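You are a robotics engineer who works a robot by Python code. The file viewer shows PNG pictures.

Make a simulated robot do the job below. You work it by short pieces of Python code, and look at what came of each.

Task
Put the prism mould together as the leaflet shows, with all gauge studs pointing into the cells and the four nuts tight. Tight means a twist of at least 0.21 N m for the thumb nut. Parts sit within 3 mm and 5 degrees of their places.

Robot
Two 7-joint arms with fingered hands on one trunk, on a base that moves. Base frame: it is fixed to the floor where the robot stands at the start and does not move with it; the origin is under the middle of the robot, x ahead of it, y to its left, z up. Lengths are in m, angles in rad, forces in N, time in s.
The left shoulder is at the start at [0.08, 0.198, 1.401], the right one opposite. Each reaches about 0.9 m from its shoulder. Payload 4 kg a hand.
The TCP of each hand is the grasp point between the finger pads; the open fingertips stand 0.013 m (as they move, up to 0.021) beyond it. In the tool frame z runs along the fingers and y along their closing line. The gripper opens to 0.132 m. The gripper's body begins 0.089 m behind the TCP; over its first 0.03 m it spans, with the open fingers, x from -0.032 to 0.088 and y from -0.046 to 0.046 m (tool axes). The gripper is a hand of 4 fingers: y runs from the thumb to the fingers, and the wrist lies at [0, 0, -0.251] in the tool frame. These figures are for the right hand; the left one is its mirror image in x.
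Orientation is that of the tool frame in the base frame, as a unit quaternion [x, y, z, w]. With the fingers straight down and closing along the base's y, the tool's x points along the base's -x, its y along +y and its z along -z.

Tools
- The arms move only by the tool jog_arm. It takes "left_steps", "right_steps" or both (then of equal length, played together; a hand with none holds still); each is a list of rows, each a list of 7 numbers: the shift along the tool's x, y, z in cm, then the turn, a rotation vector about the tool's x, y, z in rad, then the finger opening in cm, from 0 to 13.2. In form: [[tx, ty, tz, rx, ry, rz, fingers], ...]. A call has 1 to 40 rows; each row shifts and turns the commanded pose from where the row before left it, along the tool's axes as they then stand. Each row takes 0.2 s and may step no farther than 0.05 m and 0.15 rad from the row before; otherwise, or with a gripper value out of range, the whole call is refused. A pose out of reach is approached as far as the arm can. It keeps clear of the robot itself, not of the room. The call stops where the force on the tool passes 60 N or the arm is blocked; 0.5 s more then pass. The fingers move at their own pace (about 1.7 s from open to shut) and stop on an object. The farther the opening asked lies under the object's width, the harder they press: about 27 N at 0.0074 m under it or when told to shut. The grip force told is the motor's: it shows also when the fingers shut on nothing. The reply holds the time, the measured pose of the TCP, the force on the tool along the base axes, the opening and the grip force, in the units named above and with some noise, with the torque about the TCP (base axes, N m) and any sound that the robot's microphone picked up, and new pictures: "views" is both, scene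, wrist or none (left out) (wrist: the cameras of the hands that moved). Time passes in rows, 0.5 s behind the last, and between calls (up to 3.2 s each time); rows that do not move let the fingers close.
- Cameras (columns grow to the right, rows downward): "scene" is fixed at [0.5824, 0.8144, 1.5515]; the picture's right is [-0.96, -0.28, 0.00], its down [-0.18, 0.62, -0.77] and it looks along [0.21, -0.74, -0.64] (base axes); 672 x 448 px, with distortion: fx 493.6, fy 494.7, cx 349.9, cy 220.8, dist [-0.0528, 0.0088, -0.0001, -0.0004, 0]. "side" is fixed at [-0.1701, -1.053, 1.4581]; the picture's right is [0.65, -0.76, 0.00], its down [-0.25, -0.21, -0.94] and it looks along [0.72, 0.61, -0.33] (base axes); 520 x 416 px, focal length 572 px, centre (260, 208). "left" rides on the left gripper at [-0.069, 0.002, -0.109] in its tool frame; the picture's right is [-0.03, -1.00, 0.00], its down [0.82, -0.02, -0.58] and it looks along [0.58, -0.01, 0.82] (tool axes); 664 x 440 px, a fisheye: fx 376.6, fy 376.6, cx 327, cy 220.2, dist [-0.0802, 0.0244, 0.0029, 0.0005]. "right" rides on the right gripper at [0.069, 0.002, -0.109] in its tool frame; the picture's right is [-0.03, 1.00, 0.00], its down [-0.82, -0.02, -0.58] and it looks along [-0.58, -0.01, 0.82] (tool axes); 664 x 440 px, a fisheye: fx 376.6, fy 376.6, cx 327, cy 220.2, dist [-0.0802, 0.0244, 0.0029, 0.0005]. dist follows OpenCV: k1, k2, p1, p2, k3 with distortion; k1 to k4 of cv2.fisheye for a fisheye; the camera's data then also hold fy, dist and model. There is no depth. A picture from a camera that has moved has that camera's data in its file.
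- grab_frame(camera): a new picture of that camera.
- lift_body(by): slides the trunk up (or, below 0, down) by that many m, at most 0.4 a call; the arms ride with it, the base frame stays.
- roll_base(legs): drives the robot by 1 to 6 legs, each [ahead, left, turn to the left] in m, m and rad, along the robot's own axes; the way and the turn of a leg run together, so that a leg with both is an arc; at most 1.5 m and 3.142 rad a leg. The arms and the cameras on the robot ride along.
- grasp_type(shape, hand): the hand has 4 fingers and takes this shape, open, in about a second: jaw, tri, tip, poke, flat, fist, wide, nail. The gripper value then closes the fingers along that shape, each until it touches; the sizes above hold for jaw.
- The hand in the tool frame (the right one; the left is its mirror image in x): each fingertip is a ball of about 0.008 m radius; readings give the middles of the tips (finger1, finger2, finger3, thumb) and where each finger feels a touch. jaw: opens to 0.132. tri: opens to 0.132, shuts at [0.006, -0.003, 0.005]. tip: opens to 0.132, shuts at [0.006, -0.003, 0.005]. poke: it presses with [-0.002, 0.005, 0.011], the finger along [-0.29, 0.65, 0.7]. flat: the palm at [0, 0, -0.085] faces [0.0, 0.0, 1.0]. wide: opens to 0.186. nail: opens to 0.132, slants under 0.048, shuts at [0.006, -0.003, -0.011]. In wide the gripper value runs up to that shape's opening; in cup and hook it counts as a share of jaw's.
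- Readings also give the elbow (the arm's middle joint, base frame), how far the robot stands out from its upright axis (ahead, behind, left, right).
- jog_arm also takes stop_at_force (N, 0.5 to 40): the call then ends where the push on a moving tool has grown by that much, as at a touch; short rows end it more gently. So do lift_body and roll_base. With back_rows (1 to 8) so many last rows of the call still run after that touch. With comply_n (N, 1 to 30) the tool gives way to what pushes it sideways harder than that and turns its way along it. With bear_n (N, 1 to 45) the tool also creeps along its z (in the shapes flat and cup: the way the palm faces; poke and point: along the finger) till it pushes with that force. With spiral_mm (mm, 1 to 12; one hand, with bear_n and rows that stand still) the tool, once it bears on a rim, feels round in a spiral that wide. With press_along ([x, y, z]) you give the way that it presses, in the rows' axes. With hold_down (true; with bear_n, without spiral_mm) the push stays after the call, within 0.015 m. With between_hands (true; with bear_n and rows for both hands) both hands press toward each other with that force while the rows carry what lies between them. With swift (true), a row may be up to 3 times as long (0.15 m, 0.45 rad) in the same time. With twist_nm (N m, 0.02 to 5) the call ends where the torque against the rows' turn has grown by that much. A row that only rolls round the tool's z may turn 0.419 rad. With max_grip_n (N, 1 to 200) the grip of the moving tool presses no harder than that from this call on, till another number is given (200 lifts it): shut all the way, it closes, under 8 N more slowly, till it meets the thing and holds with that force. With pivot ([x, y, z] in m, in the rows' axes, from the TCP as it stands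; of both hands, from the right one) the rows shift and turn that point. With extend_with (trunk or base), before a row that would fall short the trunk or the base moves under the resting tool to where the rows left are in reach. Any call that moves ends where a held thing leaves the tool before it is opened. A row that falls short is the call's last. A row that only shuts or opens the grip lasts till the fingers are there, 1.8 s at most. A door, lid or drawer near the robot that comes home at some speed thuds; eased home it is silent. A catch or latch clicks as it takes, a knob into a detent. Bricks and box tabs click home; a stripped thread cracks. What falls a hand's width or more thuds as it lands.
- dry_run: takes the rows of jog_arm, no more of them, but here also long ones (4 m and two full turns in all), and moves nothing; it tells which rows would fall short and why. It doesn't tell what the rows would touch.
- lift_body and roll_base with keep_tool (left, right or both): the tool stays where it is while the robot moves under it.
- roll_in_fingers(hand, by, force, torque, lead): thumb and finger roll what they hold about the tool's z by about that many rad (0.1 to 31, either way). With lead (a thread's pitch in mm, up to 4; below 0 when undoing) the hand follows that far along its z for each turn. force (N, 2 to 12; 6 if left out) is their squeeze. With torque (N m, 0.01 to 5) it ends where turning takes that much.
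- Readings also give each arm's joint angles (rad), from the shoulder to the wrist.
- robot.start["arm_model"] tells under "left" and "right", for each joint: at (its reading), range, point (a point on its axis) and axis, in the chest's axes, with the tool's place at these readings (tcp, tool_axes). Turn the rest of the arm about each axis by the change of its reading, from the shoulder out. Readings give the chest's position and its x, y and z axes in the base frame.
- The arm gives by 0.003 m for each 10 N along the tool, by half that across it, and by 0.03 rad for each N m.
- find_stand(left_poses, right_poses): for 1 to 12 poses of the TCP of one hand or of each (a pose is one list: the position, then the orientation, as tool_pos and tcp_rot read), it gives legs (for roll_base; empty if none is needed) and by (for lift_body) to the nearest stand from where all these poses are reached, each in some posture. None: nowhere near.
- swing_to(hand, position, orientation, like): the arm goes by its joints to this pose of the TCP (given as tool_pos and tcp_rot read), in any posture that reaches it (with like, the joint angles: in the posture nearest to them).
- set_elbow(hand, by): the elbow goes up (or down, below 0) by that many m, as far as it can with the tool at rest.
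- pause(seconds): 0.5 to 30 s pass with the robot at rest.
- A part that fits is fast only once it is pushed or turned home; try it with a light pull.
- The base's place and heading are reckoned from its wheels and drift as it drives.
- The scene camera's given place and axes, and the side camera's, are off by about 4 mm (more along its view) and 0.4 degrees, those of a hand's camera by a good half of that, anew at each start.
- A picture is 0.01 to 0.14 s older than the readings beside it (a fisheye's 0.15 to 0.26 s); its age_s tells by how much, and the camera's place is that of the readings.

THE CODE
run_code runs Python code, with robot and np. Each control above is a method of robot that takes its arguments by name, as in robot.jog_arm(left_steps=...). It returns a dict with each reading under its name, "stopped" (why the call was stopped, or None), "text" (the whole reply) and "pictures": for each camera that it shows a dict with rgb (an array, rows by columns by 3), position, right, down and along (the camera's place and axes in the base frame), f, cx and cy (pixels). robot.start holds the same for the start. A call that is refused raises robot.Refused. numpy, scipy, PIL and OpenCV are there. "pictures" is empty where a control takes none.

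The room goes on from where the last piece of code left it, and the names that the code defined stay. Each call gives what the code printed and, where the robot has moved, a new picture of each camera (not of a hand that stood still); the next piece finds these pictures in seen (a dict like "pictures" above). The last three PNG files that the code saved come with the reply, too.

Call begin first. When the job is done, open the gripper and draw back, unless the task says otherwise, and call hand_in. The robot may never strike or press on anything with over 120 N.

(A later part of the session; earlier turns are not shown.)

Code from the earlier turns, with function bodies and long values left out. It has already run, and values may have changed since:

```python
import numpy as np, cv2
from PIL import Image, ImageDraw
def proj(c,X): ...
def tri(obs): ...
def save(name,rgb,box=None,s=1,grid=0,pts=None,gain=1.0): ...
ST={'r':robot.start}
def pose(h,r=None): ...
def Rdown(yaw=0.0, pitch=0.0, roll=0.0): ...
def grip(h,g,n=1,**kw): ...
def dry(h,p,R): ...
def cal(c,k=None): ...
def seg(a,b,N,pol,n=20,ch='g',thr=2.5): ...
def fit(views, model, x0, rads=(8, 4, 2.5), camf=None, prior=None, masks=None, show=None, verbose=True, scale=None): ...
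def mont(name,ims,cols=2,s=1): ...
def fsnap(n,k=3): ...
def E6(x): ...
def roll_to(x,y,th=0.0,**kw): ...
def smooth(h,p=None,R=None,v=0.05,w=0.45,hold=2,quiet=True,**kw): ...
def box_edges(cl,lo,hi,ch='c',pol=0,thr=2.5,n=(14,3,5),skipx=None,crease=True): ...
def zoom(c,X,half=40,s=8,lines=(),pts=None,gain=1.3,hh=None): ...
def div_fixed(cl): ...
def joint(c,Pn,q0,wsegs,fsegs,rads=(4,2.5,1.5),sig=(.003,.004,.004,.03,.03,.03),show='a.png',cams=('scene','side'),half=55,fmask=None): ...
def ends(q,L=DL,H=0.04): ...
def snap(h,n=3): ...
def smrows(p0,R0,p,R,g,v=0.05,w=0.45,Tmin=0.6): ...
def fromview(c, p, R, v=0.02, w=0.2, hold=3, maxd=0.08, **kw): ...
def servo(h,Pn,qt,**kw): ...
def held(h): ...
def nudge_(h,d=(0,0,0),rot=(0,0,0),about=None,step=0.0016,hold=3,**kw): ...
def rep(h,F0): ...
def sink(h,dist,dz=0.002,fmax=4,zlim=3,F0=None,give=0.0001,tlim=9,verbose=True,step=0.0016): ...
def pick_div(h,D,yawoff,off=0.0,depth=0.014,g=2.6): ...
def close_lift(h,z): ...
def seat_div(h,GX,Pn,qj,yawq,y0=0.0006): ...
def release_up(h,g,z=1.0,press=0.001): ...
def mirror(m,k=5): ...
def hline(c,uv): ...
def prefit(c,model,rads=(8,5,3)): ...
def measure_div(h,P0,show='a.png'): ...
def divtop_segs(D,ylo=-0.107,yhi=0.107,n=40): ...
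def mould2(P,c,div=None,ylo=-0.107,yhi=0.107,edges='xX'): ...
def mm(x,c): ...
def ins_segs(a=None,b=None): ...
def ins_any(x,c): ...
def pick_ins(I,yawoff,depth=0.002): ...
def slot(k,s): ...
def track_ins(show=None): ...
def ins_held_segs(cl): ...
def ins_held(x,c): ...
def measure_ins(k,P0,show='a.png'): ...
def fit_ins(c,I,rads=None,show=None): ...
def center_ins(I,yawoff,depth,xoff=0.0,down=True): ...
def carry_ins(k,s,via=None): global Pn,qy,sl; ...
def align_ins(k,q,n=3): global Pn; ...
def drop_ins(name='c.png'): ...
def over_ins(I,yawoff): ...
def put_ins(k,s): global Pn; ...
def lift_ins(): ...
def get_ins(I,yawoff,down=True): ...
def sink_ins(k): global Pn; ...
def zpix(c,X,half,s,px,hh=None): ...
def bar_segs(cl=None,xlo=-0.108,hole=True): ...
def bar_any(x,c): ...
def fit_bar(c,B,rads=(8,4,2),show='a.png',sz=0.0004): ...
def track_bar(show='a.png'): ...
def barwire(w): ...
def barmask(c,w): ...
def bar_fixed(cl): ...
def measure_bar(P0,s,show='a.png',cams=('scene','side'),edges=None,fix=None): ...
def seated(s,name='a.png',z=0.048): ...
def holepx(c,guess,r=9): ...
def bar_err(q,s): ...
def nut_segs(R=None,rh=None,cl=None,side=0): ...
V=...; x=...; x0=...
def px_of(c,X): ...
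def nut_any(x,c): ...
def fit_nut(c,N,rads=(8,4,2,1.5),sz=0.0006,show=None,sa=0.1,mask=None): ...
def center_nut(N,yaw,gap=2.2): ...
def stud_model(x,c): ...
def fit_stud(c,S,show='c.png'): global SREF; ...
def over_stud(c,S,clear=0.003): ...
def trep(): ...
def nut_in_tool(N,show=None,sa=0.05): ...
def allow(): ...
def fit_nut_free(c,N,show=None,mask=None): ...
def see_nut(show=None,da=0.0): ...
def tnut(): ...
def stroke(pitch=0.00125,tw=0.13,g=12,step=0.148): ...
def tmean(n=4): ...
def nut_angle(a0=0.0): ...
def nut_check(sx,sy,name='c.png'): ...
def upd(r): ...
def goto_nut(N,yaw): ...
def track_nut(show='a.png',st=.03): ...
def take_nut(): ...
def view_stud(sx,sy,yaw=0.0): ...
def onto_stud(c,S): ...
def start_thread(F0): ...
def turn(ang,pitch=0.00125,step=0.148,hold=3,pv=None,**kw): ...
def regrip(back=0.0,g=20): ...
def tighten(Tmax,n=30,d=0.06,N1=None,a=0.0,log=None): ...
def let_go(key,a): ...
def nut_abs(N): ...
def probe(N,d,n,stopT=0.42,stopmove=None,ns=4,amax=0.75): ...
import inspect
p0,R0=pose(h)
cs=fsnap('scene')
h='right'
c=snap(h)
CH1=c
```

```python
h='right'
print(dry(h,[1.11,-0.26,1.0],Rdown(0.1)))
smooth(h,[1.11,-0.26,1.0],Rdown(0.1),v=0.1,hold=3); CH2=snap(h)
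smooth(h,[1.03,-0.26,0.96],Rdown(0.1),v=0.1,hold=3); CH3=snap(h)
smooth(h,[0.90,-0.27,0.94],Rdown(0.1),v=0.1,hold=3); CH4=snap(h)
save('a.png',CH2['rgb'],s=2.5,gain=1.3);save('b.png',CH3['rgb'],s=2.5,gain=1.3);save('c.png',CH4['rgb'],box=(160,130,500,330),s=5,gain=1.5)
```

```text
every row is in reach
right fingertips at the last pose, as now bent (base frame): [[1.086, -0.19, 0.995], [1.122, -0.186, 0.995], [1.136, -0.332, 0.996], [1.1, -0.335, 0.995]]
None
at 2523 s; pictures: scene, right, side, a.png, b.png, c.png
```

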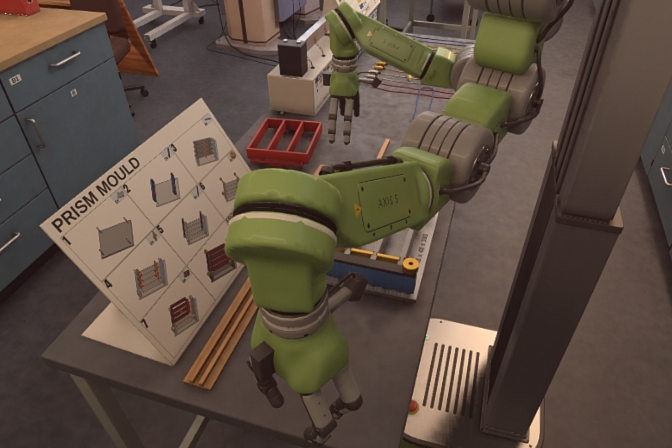

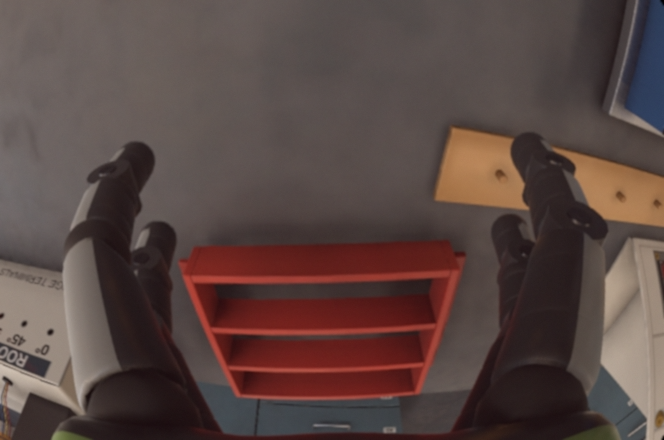

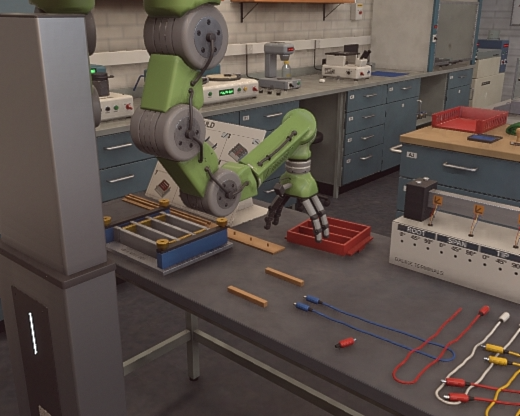

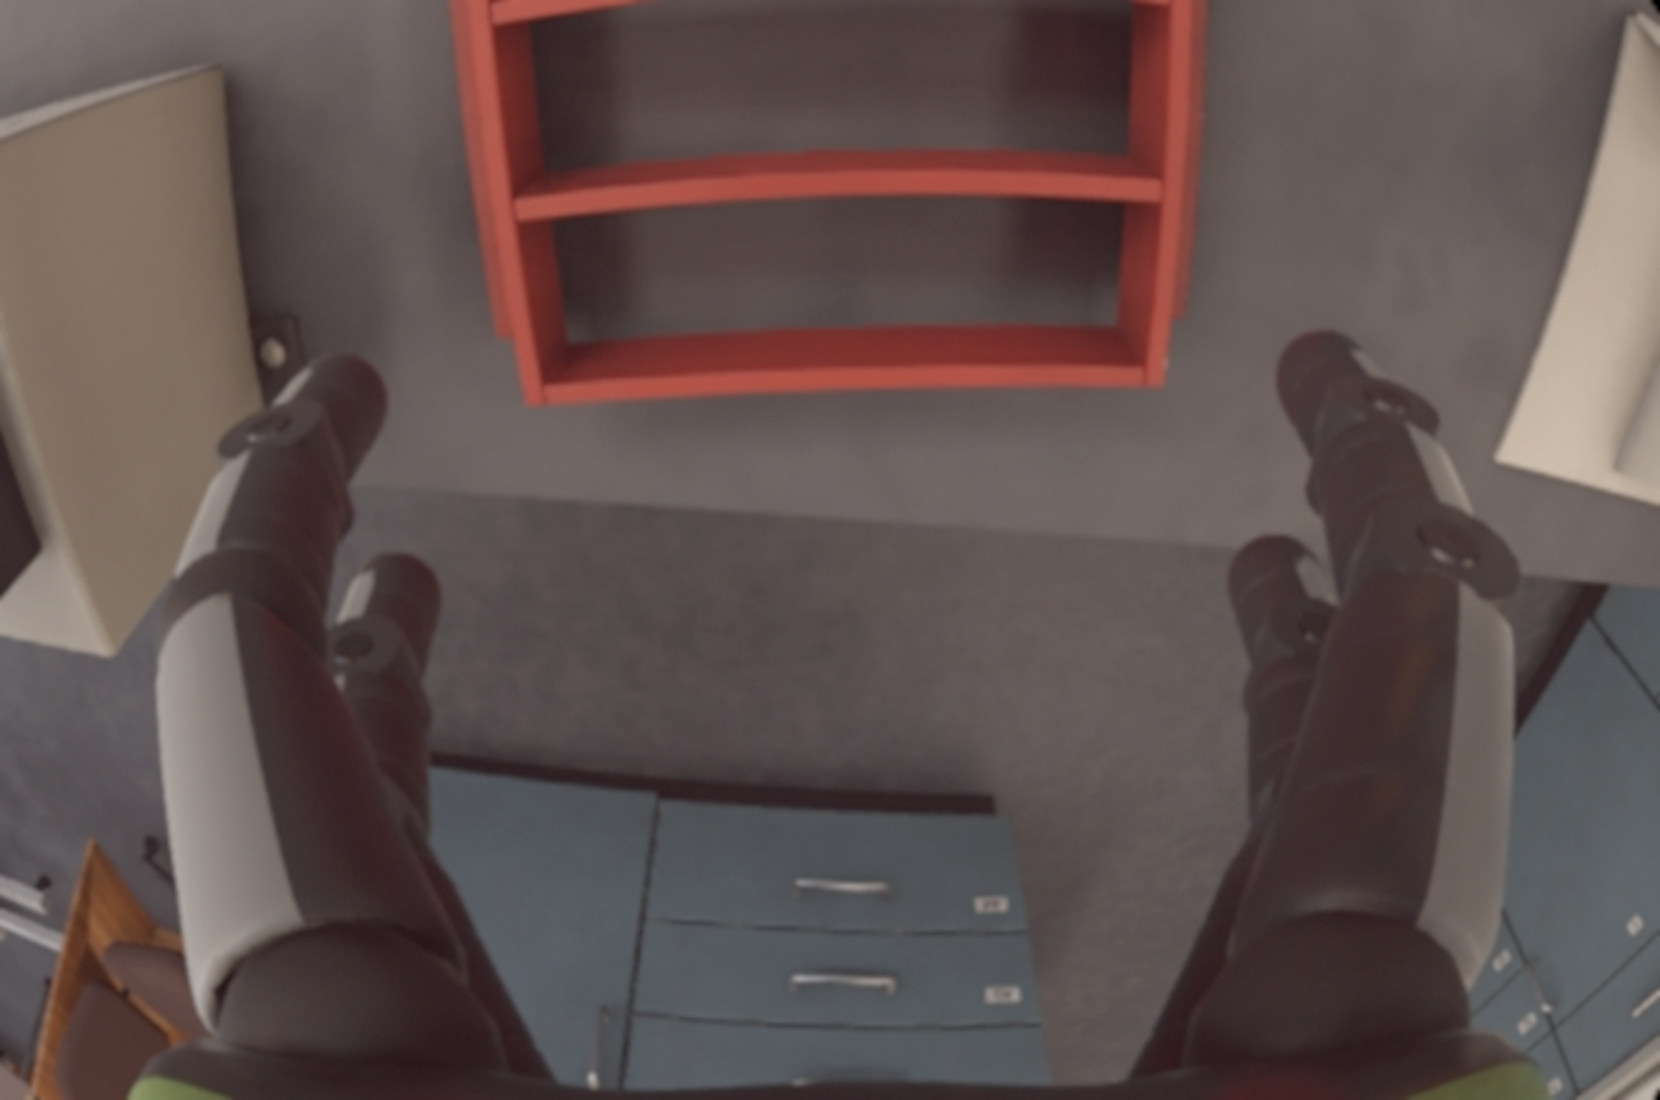

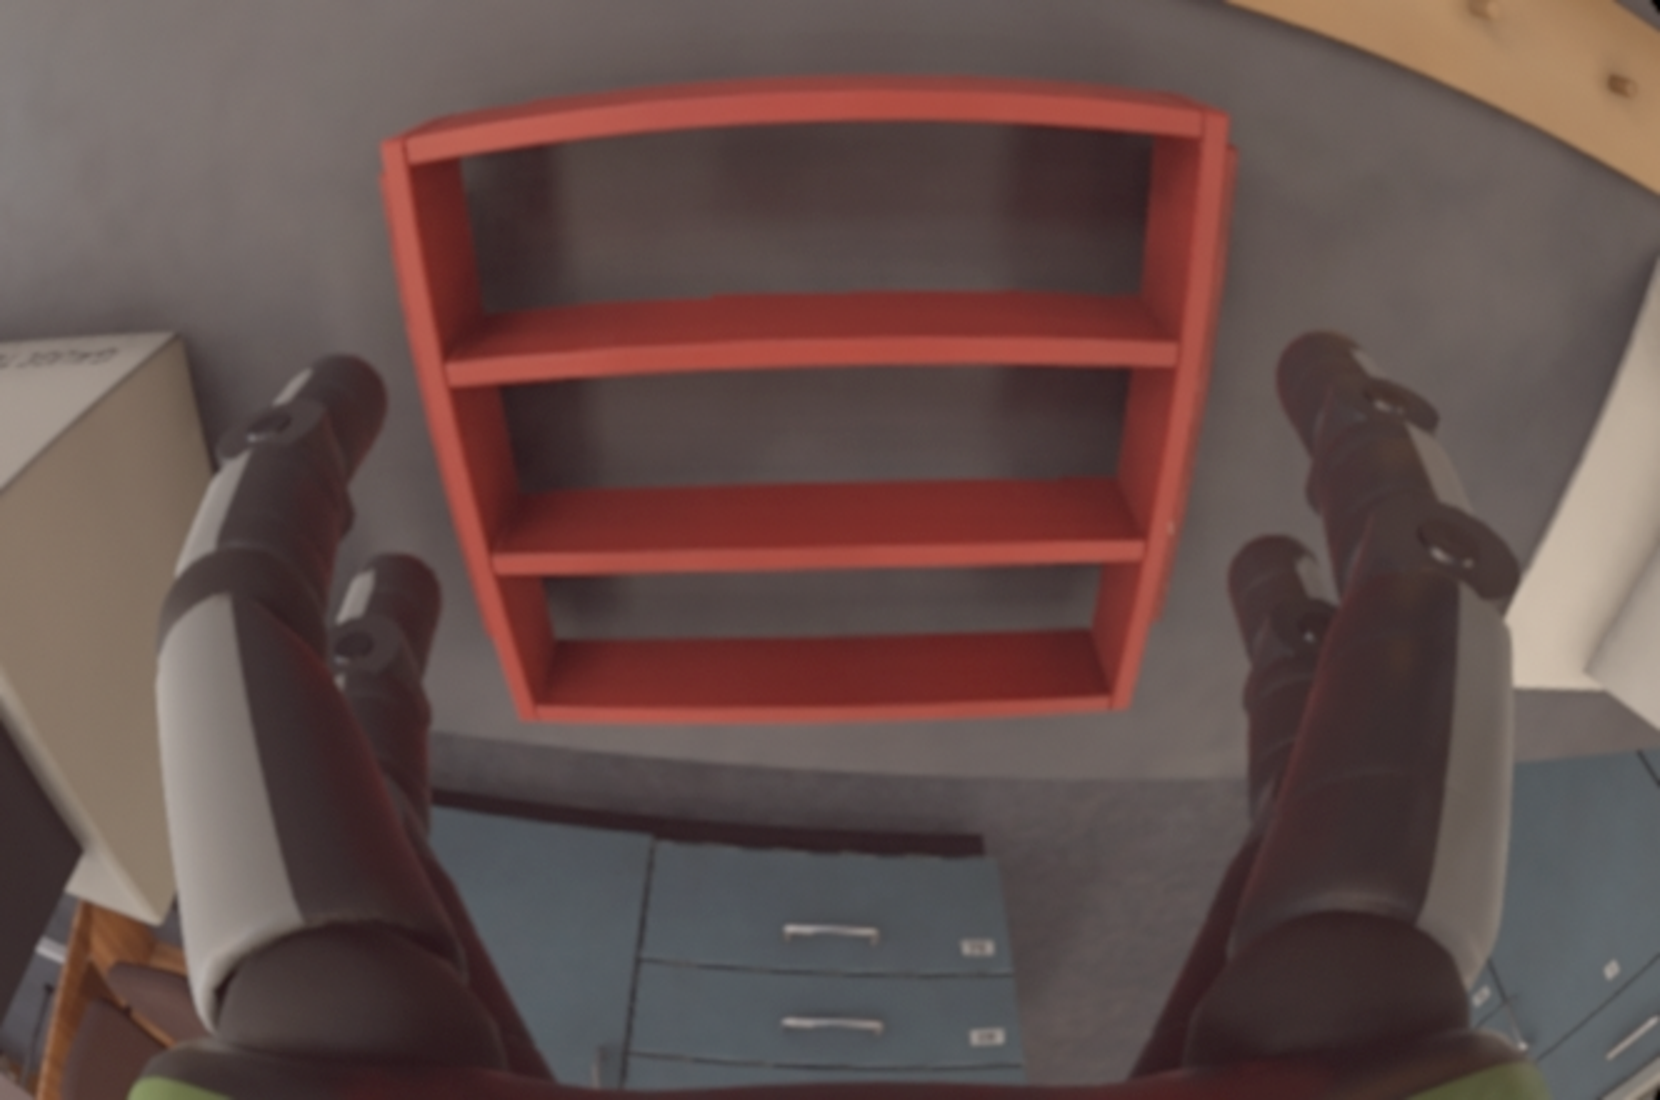

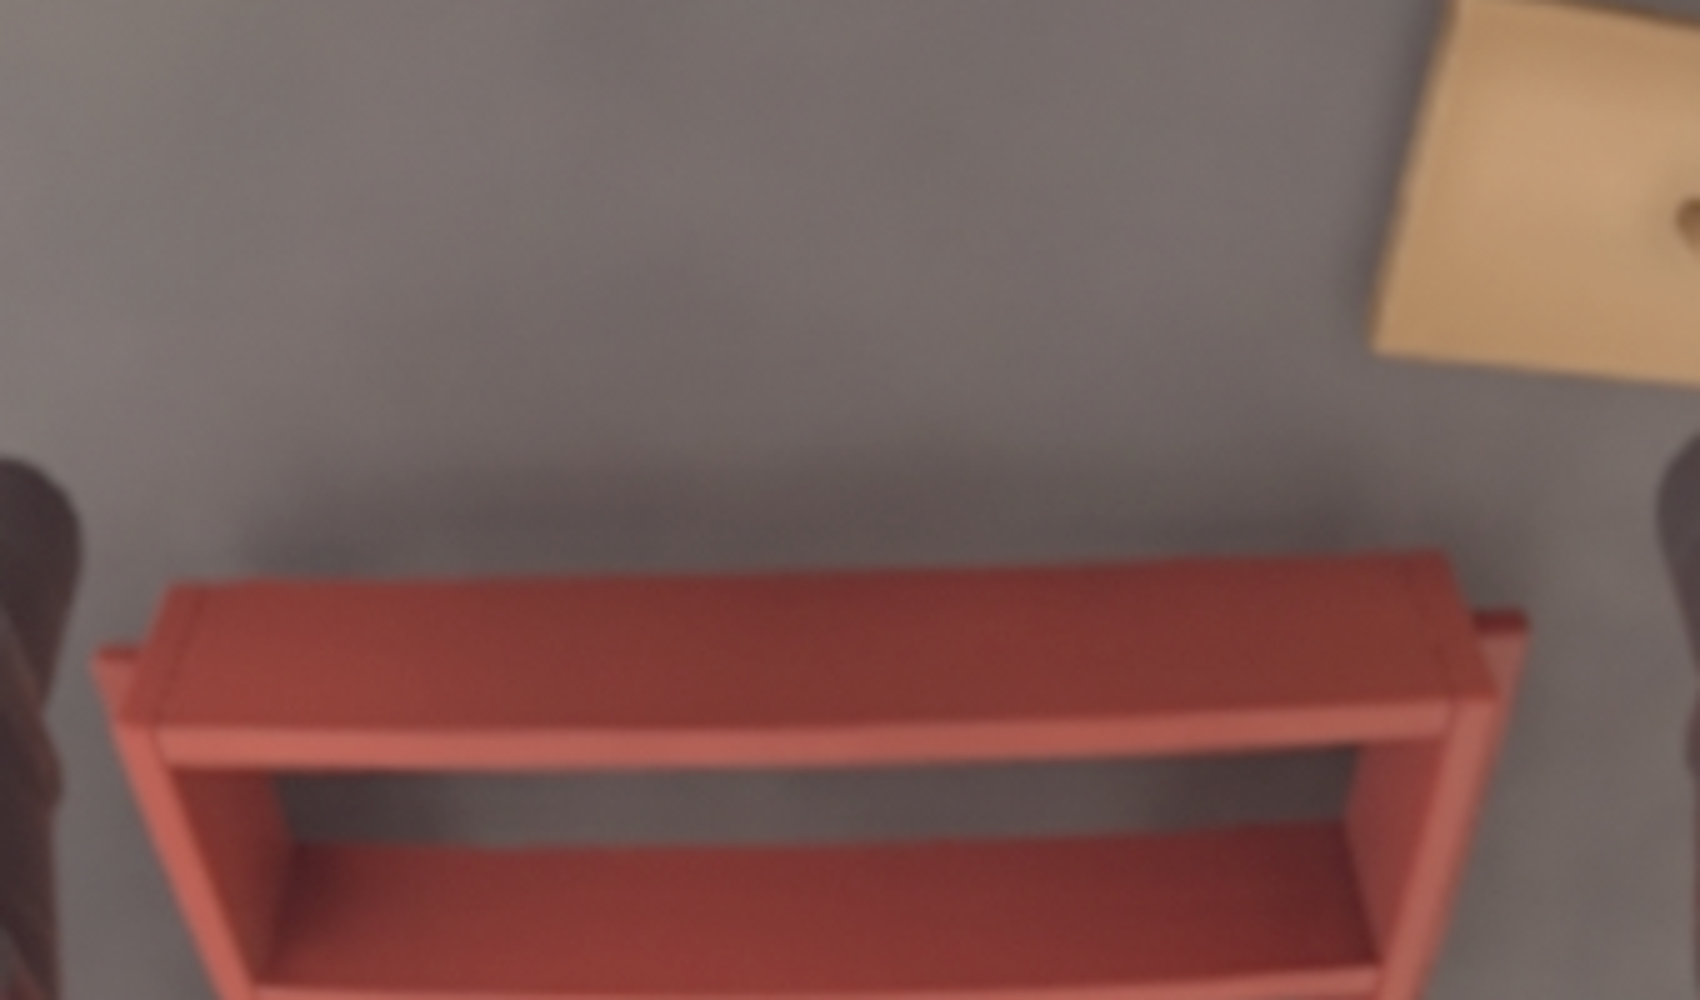

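```python
def P25(x,y): return np.array([x/2.5-0.5,y/2.5-0.5])
def P5(x,y): return np.array([160+x/5-0.5,130+y/5-0.5])
pts={
'near -y top':[(CH1,P25(478,218)),(CH3,P25(383,143)),(CH4,P5(120,722))],
'near +y top':[(CH1,P25(1112,191)),(CH3,P25(1228,114)),(CH4,P5(1498,692))],
'far -y top':[(CH1,P25(574,667)),(CH3,P25(521,720)),(CH2,P25(527,405))],
'far +y top':[(CH1,P25(1061,654)),(CH3,P25(1129,708)),(CH2,P25(1164,386))],
'near -y bot':[(CH1,P25(515,193)),(CH4,P5(172,586))],
'near +y bot':[(CH1,P25(1088,170)),(CH4,P5(1444,551))],
'flange near +y':[(CH1,P25(1132,210)),(CH3,P25(1239,150)),(CH4,P5(1530,630))],
'flange near -y':[(CH1,P25(469,237)),(CH3,P25(380,177)),(CH4,P5(93,662))],
'flange far +y':[(CH1,P25(1089,585)),(CH2,P25(1187,316))],
'flange far -y':[(CH1,P25(543,602)),(CH2,P25(498,337))],
}
for k,v in pts.items():
    print(k, tri([(cal(c),p) for c,p in v]))
cs=fsnap('scene'); cd=fsnap('side')
save('a.png',cs['rgb'],box=(235,105,335,180),s=12,gain=1.5); save('b.png',cd['rgb'],box=(280,205,380,265),s=12,gain=1.5)
```

```text
near -y top (array([ 0.9932, -0.3554,  0.8876]), [array([-0.2, -1.2]), array([0.1, 1.3]), array([0.2, 0.2])])
near +y top (array([ 0.9739, -0.1841,  0.8887]), [array([-0.5, -0.3]), array([-0.2,  0.4]), array([0.7, 0.1])])
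far -y top (array([ 1.1531, -0.3369,  0.8907]), [array([-1.2, -1.3]), array([0.8, 1.6]), array([ 0.8, -0. ])])
far +y top (array([ 1.1364, -0.1651,  0.8876]), [array([-1. , -0.7]), array([0.6, 0.3]), array([0.7, 0.5])])
near -y bot (array([ 0.9941, -0.3548,  0.8589]), [array([-1.8, -0.1]), array([2., 0.])])
near +y bot (array([ 0.9746, -0.1832,  0.8596]), [array([-0.9,  0.1]), array([ 1. , -0.1])])
flange near +y (array([ 0.9836, -0.1688,  0.8649]), [array([-0.6, -0.1]), array([-0.4,  0. ]), array([1. , 0.1])])
flange near -y (array([ 1.0061, -0.3686,  0.8634]), [array([-1.1, -1.1]), array([0.3, 1.2]), array([0.9, 0.2])])
flange far +y (array([ 1.1224, -0.1526,  0.8652]), [array([-0.7, -0.3]), array([0.8, 0.3])])
flange far -y (array([ 1.1408, -0.3505,  0.8725]), [array([-0.2,  0. ]), array([ 0.3, -0.1])])
at 2523 s; pictures: a.png, b.png
```

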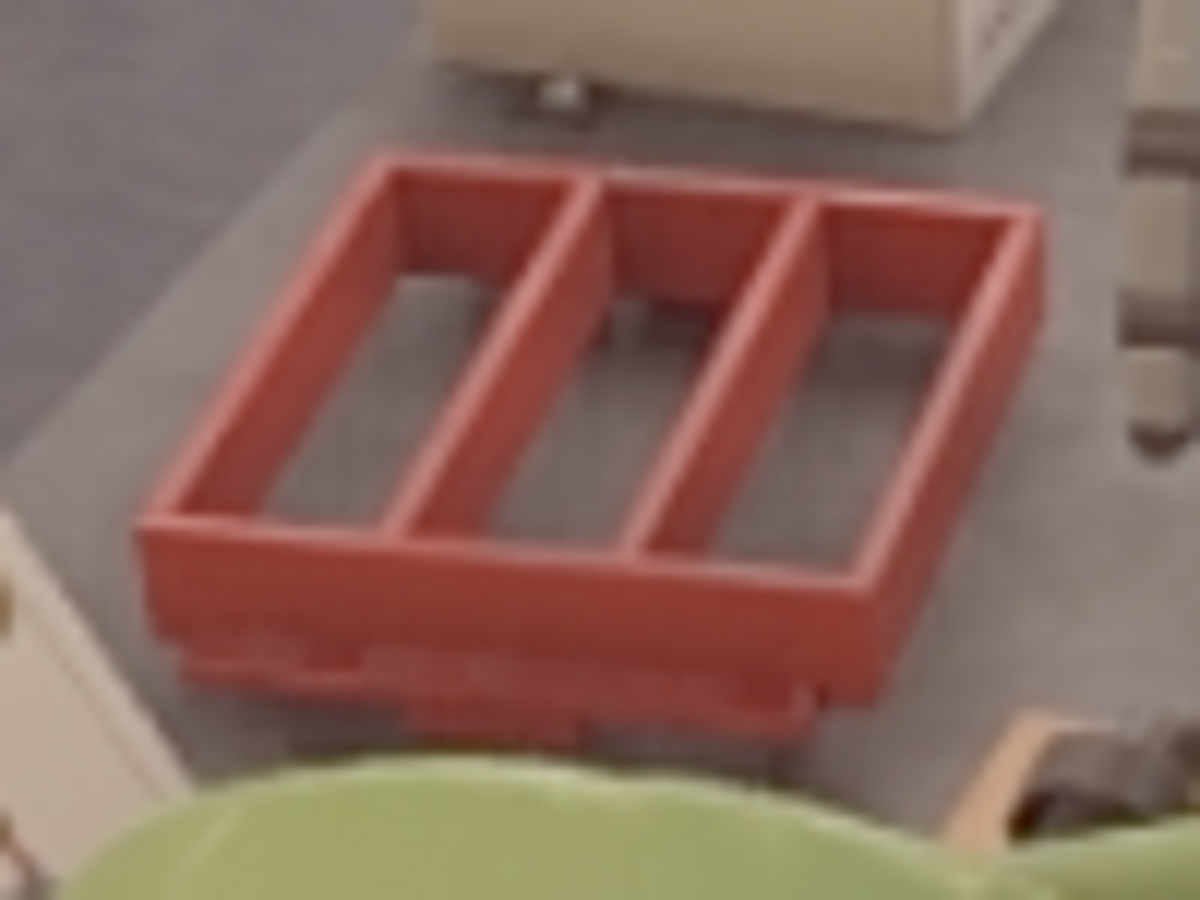

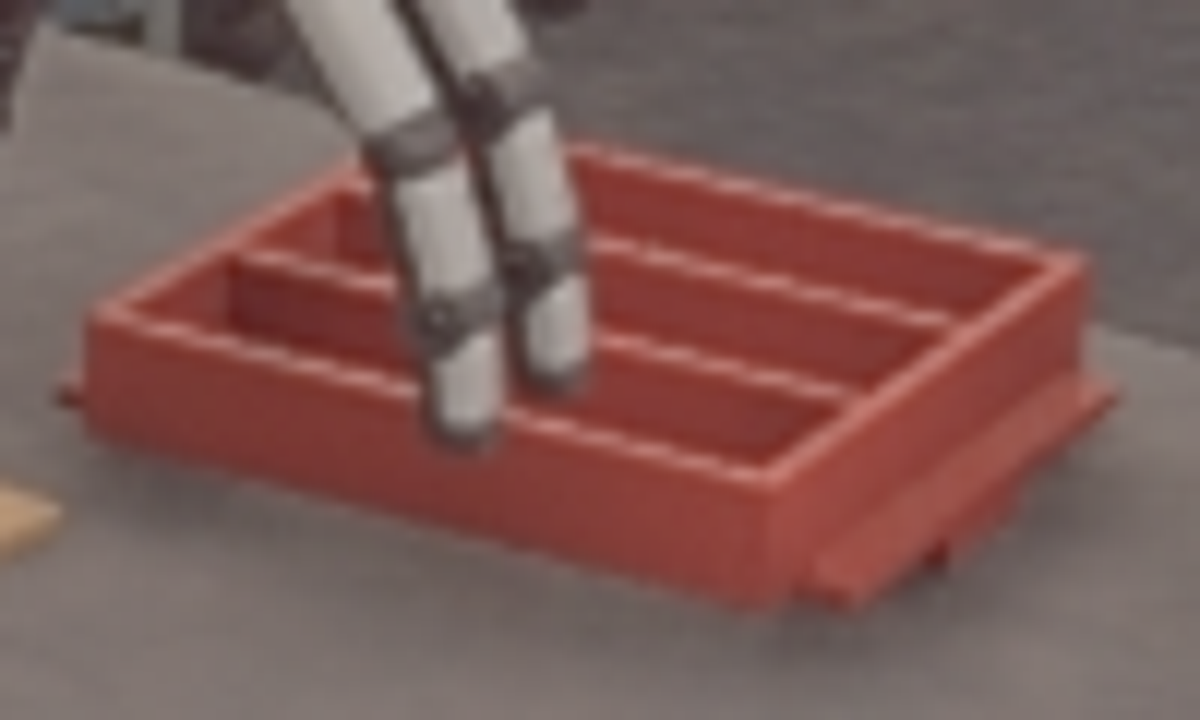

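```python
import dis, io, contextlib
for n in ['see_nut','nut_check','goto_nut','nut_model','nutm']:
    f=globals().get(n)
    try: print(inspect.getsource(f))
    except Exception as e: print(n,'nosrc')
print(seg([0,0,0],[1,0,0],[0,1,0],1,n=3))
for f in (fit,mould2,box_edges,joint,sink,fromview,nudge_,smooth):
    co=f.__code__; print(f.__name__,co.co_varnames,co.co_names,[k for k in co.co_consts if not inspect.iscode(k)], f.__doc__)
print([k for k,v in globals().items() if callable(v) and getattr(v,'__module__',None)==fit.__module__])
```

```text
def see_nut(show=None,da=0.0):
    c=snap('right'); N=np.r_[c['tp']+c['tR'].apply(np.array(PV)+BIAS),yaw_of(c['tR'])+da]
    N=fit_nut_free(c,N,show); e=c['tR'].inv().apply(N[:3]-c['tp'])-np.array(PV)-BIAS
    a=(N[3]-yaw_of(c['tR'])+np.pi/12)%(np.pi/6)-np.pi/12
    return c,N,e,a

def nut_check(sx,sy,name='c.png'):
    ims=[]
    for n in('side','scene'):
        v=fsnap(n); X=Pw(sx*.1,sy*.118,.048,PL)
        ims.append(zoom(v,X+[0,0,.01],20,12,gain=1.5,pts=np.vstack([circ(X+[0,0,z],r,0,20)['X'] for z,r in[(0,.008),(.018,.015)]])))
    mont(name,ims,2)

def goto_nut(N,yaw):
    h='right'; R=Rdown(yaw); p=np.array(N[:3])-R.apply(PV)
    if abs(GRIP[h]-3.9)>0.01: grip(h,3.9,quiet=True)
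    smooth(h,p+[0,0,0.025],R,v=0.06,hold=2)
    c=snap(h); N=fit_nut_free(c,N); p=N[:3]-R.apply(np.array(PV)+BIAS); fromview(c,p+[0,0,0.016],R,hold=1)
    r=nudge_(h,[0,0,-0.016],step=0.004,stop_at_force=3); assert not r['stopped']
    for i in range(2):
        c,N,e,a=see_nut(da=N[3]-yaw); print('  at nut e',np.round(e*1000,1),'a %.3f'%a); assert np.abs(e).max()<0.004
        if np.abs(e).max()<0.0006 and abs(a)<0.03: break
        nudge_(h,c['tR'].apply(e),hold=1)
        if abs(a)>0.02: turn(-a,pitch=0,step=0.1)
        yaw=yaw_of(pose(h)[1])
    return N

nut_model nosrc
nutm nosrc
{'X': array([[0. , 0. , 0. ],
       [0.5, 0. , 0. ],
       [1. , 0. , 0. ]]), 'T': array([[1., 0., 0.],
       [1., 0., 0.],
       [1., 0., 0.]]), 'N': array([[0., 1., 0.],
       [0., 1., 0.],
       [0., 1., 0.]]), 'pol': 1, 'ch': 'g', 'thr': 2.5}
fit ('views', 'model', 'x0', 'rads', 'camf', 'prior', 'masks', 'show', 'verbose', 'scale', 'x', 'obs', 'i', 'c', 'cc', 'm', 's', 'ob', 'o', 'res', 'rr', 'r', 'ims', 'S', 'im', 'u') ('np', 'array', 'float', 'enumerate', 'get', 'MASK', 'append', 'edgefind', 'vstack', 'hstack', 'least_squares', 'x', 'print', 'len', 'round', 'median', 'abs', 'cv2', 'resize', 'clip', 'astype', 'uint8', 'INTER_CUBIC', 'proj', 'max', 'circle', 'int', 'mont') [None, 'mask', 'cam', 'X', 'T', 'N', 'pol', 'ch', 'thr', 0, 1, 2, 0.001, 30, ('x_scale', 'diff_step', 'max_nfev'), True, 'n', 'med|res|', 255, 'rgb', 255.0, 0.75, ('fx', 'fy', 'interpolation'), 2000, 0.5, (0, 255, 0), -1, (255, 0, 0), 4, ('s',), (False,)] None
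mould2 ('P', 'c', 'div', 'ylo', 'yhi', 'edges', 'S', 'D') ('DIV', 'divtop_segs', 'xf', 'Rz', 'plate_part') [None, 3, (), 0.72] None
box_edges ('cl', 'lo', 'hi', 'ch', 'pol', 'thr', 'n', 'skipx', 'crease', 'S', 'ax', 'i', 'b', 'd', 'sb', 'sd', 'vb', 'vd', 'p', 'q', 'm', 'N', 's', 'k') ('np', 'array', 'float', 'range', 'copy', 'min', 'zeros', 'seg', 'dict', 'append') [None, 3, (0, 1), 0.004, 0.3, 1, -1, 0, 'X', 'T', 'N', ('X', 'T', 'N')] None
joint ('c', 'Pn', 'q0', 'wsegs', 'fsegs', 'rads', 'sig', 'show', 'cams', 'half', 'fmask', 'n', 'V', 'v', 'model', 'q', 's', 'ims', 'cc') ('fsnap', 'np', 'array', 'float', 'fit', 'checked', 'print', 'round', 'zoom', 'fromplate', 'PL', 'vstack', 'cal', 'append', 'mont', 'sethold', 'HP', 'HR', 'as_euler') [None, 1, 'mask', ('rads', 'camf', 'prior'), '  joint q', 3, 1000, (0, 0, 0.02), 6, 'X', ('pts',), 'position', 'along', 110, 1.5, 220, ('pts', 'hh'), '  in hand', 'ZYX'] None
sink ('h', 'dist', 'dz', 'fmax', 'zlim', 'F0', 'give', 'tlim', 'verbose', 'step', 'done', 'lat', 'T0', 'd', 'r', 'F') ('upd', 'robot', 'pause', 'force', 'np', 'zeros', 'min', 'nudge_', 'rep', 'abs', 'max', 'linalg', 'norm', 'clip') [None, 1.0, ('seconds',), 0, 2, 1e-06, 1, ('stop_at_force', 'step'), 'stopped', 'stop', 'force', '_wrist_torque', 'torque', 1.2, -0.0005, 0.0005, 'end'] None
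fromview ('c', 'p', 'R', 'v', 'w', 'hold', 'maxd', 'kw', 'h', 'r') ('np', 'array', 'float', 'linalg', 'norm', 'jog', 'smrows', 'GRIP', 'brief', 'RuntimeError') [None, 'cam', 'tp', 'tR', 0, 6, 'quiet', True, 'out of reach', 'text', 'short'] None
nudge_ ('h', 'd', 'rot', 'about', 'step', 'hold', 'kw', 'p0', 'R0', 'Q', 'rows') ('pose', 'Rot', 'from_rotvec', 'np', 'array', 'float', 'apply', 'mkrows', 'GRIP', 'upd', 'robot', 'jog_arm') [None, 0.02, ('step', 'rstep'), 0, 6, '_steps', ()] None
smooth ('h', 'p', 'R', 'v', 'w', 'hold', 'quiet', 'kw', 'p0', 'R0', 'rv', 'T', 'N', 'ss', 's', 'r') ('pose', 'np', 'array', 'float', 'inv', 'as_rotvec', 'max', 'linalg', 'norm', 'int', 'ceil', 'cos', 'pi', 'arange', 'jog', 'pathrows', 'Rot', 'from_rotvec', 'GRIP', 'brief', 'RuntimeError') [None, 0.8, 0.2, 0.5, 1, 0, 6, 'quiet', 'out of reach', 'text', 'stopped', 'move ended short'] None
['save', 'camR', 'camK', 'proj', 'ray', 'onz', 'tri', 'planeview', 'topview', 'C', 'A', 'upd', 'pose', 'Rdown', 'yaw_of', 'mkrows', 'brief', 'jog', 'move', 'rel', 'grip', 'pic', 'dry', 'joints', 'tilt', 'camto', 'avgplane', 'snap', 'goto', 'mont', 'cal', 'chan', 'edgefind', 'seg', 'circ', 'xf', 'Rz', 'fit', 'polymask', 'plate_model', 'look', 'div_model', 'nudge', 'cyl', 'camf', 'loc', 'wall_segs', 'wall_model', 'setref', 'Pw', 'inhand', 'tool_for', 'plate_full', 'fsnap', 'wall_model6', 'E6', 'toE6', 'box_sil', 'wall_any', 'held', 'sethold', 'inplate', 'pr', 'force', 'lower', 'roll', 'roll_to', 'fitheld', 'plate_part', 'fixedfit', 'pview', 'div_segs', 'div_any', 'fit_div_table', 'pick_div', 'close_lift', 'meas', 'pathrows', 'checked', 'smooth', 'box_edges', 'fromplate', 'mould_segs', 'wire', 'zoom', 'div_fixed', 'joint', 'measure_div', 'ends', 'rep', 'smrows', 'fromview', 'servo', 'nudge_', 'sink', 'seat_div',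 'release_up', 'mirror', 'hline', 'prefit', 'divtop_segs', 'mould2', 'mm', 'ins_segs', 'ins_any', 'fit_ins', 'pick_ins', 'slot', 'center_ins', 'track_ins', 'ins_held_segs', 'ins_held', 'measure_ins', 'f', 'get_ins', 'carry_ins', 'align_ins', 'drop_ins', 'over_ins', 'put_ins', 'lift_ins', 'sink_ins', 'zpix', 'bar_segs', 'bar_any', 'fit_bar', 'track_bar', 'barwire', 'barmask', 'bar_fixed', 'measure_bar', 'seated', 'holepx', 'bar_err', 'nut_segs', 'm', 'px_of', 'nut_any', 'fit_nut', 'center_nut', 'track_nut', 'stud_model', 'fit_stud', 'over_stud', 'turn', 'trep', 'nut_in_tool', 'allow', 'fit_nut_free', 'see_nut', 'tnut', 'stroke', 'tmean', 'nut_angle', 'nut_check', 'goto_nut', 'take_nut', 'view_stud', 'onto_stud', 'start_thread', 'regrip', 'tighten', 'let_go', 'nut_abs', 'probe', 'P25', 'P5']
at 2523 s; pictures: none, as the robot has not moved
```

```python
from scipy.optimize import least_squares
from scipy.ndimage import map_coordinates, gaussian_filter, gaussian_filter1d
from scipy.spatial.transform import Rotation as Rot
def ch2(c,k):
    key='_k'+k
    if key not in c:
        a=c['rgb'].astype(float)
        c[key]=gaussian_filter({'R':a[...,0],'red':a[...,0]-a[...,1],'G':a[...,1],'y':(a[...,0]+a[...,1])/2-a[...,2],'g':a.mean(2)}[k],0.5)
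    return c[key]
def S2(a,b,N,pol,n,ch,thr=3.):
    a=np.array(a,float);b=np.array(b,float);t=np.linspace(0,1,n)[:,None]
    return dict(X=a+(b-a)*t,T=np.tile((b-a)/np.linalg.norm(b-a),(n,1)),N=np.tile(np.array(N,float),(n,1)),pol=pol,ch=ch,thr=thr)
def X2(S,p,R): return [dict(s,X=R.apply(s['X'])+p,T=R.apply(s['T']),N=R.apply(s['N'])) for s in S]
def find2(c,s,rad,mask=None):
    u=proj(c,s['X']); t=proj(c,s['X']+1e-4*s['T'])-u; t/=np.linalg.norm(t,axis=1)[:,None]
    n=np.c_[-t[:,1],t[:,0]]; sg=np.sign(np.sum(n*(proj(c,s['X']+1e-4*s['N'])-u),1)); n*=sg[:,None]
    ds=np.arange(-rad-1,rad+1.01,0.25); I=ch2(c,s['ch']); H,W=I.shape
    v=0
    for k in(-1,0,1):
        Q=u[:,None]+ds[None,:,None]*n[:,None]+k*t[:,None]
        v=v+map_coordinates(I,[Q[...,1],Q[...,0]],order=1,mode='nearest')/3
    g=gaussian_filter1d(v,2.5,axis=1,order=1)*4
    g=g*s['pol'] if s['pol'] else np.abs(g)
    gi=g[:,4:-4]; k=np.argmax(gi,1)+4; i=np.arange(len(u))
    ok=(g[i,k]>s['thr'])&(g[i,k]>=g[i,k-1])&(g[i,k]>=g[i,k+1])&(u[:,0]>4)&(u[:,0]<W-5)&(u[:,1]>4)&(u[:,1]<H-5)
    den=g[i,k-1]-2*g[i,k]+g[i,k+1]; off=np.where(np.abs(den)>1e-9,0.5*(g[i,k-1]-g[i,k+1])/np.where(np.abs(den)>1e-9,den,1),0)
    f=u+(ds[k]+0.25*np.clip(off,-1,1))[:,None]*n
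    if mask is not None:
        for w in (u,f):
            ok&=~mask[np.clip(np.round(w[:,1]).astype(int),0,H-1),np.clip(np.round(w[:,0]).astype(int),0,W-1)].astype(bool)
    return f,n,ok
def fit2(views,model,x0,sig,rads=(6,3,2),masks=None,verbose=True):
    x0=np.array(x0,float); x=x0.copy(); sig=np.array(sig,float); masks=masks or [None]*len(views)
    for rad in rads:
        obs=[];Cs=[np.array(c['position']) for c in views]; xs=x.copy()
        for c,m in zip(views,masks):
            obs.append([find2(c,s,rad,m) for s in model(x,c,xs)])
        def res(z):
            xx=x0+z*sig; r=[]
            for c,ob in zip(views,obs):
                S=model(xx,c,xs); X=np.vstack([s['X'][o[2]] for s,o in zip(S,ob)])
                if len(X): r.append(np.sum((proj(c,X)-np.vstack([o[0][o[2]] for o in ob]))*np.vstack([o[1][o[2]] for o in ob]),1))
            r=np.concatenate(r); r=np.sign(r)*np.sqrt(0.5**2*np.log1p((r/0.5)**2))
            return np.r_[r,z*0.5]
        o=least_squares(res,(x-x0)/sig,diff_step=None,max_nfev=25); x=x0+o.x*sig
    if verbose: print('  fit2 n',[int(sum(o[2].sum() for o in ob)) for ob in obs],'med %.2f'%np.median(np.abs(o.fun[:-len(x)])))
    fit2.last=[(c,model(x,c,xs),ob) for c,ob in zip(views,obs)]
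    return x
def show2(i,box=None,s=2.5,gain=1.3):
    c,S,ob=fit2.last[i]; H,W=c['rgb'].shape[:2]; box=box or (0,0,W,H)
    im=np.clip(255*(c['rgb'][box[1]:box[3],box[0]:box[2]]/255.)**(1/gain),0,255).astype(np.uint8)
    im=Image.fromarray(cv2.resize(im,None,fx=s,fy=s,interpolation=cv2.INTER_CUBIC)); d=ImageDraw.Draw(im)
    for sg,o in zip(S,ob):
        for u,k in zip((proj(c,sg['X'])-box[:2]+0.5)*s,o[2]): d.ellipse([u[0]-1.2,u[1]-1.2,u[0]+1.2,u[1]+1.2],fill=(0,255,0) if k else (0,120,255))
    return im
HD=dict(px=0.026,ox=0.078,t=0.006,hy=0.086,H=0.030)
def hop_segs(cl,D=None,n=14,bottom=True):
    # origin: centre of the underside of the frame
    D=D or HD; t=D['t']/2; H=D['H']; hy=D['hy']; S=[]; iy=hy-2*t
    for x in(-D['ox'],-D['px'],D['px'],D['ox']):
        for s in(-1,1):
            xe=x+s*t; vis=(cl[0]-xe)*s
            if 0<vis<0.012: continue
            S.append(S2([xe,-iy+.004,H],[xe,iy-.004,H],[s,0,0],-1,n,'R' if vis>0 else 'red'))
            if bottom and vis>0.012 and (abs(xe)>D['ox'] or vis/(cl[2]-H)*H<0.038): S.append(S2([xe,-iy+.02,0],[xe,iy-.02,0],[s,0,0],-1,n//2,'red'))
    for sy in(-1,1):
        vis=(cl[1]-sy*iy)*(-sy)
        for a,b in((-0.072,-0.032),(-0.02,0.02),(0.032,0.072)):
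            if not 0<vis<0.012: S.append(S2([a,sy*iy,H],[b,sy*iy,H],[0,-sy,0],-1,n//3+1,'R' if vis>0 else 'red'))
            if bottom and vis>0.012: S.append(S2([a*.9+b*.1,sy*iy,0],[b*.9+a*.1,sy*iy,0],[0,-sy,0],-1,n//3,'red'))
        vis=(cl[1]-sy*hy)*sy
        S.append(S2([-0.078,sy*hy,H],[0.078,sy*hy,H],[0,sy,0],-1,n,'R' if vis>-0.09 else 'red'))
    return S
def hop6(x,c,xs,D=None,**kw):
    p,R=E6(x[:6]); ps,Rs=E6(xs[:6]); cl=Rs.inv().apply(np.array(c['position'])-ps)
    return X2(hop_segs(cl,D,**kw),p,R)
print(E6([1,2,3,0.1,0,0])[1].as_rotvec(),E6([1,2,3,0,0.1,0])[1].as_rotvec())
V=[cal(c) for c in (CH1,CH2,CH3,CH4)]
def mdl(x,c,xs): return hop6(x,c,xs,dict(px=x[6],ox=x[7],t=x[8],hy=x[9],H=x[10]))
x0=[1.0642,-0.2604,0.859,0.115,0,0,0.026,0.078,0.006,0.086,0.030]
x=fit2(V,mdl,x0,[.005,.005,.005,.03,.02,.02,.001,.001,.001,.001,.002],rads=(4,2.5,2))
print(np.round(x,4)); HX=x[:6].copy()
mont('a.png',[show2(i,(130,0,530,420),2.3) for i in range(4)],2)
for v in V: print(np.round(fit2([v],hop6,HX,[.005,.005,.005,.03,.02,.02],rads=(3,2)),4))
```

```text
Traceback (most recent call last):
  File "code183", line 77, in <module>
    print(E6([1,2,3,0.1,0,0])[1].as_rotvec(),E6([1,2,3,0,0.1,0])[1].as_rotvec())
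          ~~~~~~~~~~~~~~~~~~~^^^
TypeError: Single rotation is not subscriptable.
at 2523 s; pictures: none, as the robot has not moved
```

```python
def PR6(x): return np.array(x[:3],float),Rot.from_euler('ZYX',x[3:6])
def to6(p,R): return np.r_[p,R.as_euler('ZYX')]
def hop6(x,c,xs,D=None,**kw):
    p,R=PR6(x[:6]); ps,Rs=PR6(xs[:6]); cl=Rs.inv().apply(np.array(c['position'])-ps)
    return X2(hop_segs(cl,D,**kw),p,R)
V=[cal(c) for c in (CH1,CH2,CH3,CH4)]
def mdl(x,c,xs): return hop6(x,c,xs,dict(px=x[6],ox=x[7],t=x[8],hy=x[9],H=x[10]))
x0=[1.0642,-0.2604,0.859,0.115,0,0,0.026,0.078,0.006,0.086,0.030]
x=fit2(V,mdl,x0,[.005,.005,.005,.03,.02,.02,.001,.001,.001,.001,.002],rads=(4,2.5,2))
print(np.round(x,4)); HX=x[:6].copy()
mont('a.png',[show2(i,(130,0,530,420),2.3) for i in range(4)],2)
for v in V: print(np.round(fit2([v],hop6,HX,[.005,.005,.005,.03,.02,.02],rads=(3,2)),4))
```

```text
Traceback (most recent call last):
  File "code184", line 9, in <module>
    x=fit2(V,mdl,x0,[.005,.005,.005,.03,.02,.02,.001,.001,.001,.001,.002],rads=(4,2.5,2))
  File "code183", line 45, in fit2
    o=least_squares(res,(x-x0)/sig,diff_step=None,max_nfev=25); x=x0+o.x*sig
  File "code183", line 41, in res
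    S=model(xx,c,xs); X=np.vstack([s['X'][o[2]] for s,o in zip(S,ob)])
                                   ~~~~~~^^^^^^
IndexError: boolean index did not match indexed array along axis 0; size of axis is 7 but size of corresponding boolean axis is 14
at 2523 s; pictures: none, as the robot has not moved
```

```python
def hop_segs(cl,D=None,n=14,bottom=True):
    D=D or HD; t=D['t']/2; H=D['H']; hy=D['hy']; S=[]; iy=hy-2*t
    for x,xv in zip((-D['ox'],-D['px'],D['px'],D['ox']),(-.078,-.026,.026,.078)):
        for s in(-1,1):
            xe=x+s*t; vis=(cl[0]-xv-s*.003)*s
            if 0<vis<0.012: continue
            S.append(S2([xe,-iy+.004,H],[xe,iy-.004,H],[s,0,0],-1,n,'R' if vis>0 else 'red'))
            if bottom and vis>0.012 and (abs(xv+s*.003)>.08 or vis/(cl[2]-.03)*.03<0.038): S.append(S2([xe,-iy+.02,0],[xe,iy-.02,0],[s,0,0],-1,n//2,'red'))
    for sy in(-1,1):
        vis=(cl[1]-sy*.08)*(-sy)
        for a,b in((-0.072,-0.032),(-0.02,0.02),(0.032,0.072)):
            if not 0<vis<0.012: S.append(S2([a,sy*iy,H],[b,sy*iy,H],[0,-sy,0],-1,n//3+1,'R' if vis>0 else 'red'))
            if bottom and vis>0.012: S.append(S2([a*.9+b*.1,sy*iy,0],[b*.9+a*.1,sy*iy,0],[0,-sy,0],-1,n//3,'red'))
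        vis=(cl[1]-sy*.086)*sy
        S.append(S2([-0.078,sy*hy,H],[0.078,sy*hy,H],[0,sy,0],-1,n,'R' if vis>-0.09 else 'red'))
    return S
x=fit2(V,mdl,x0,[.005,.005,.005,.03,.02,.02,.001,.001,.001,.001,.002],rads=(4,2.5,2))
print(np.round(x,4)); HX=x[:6].copy()
mont('a.png',[show2(i,(130,0,530,420),2.3) for i in range(4)],2)
for v in V: print(np.round(fit2([v],hop6,HX,[.005,.005,.005,.03,.02,.02],rads=(3,2)),4))
```

```text
fit2 n [214, 124, 216, 179] med 0.36
[ 1.064  -0.2611  0.86    0.1078  0.0052  0.0003  0.0263  0.0786  0.006   0.0865  0.0292]
  fit2 n [214] med 0.17
[ 1.0643 -0.2603  0.8604  0.1164 -0.0038 -0.0005]
  fit2 n [122] med 0.23
[ 1.0643 -0.2612  0.8601  0.1084 -0.0043  0.0014]
  fit2 n [216] med 0.22
[ 1.0632 -0.2612  0.86    0.1076  0.0025 -0.0007]
  fit2 n [179] med 0.21
[ 1.0625 -0.2616  0.8602  0.1057  0.0041 -0.0013]
at 2523 s; pictures: a.png
```

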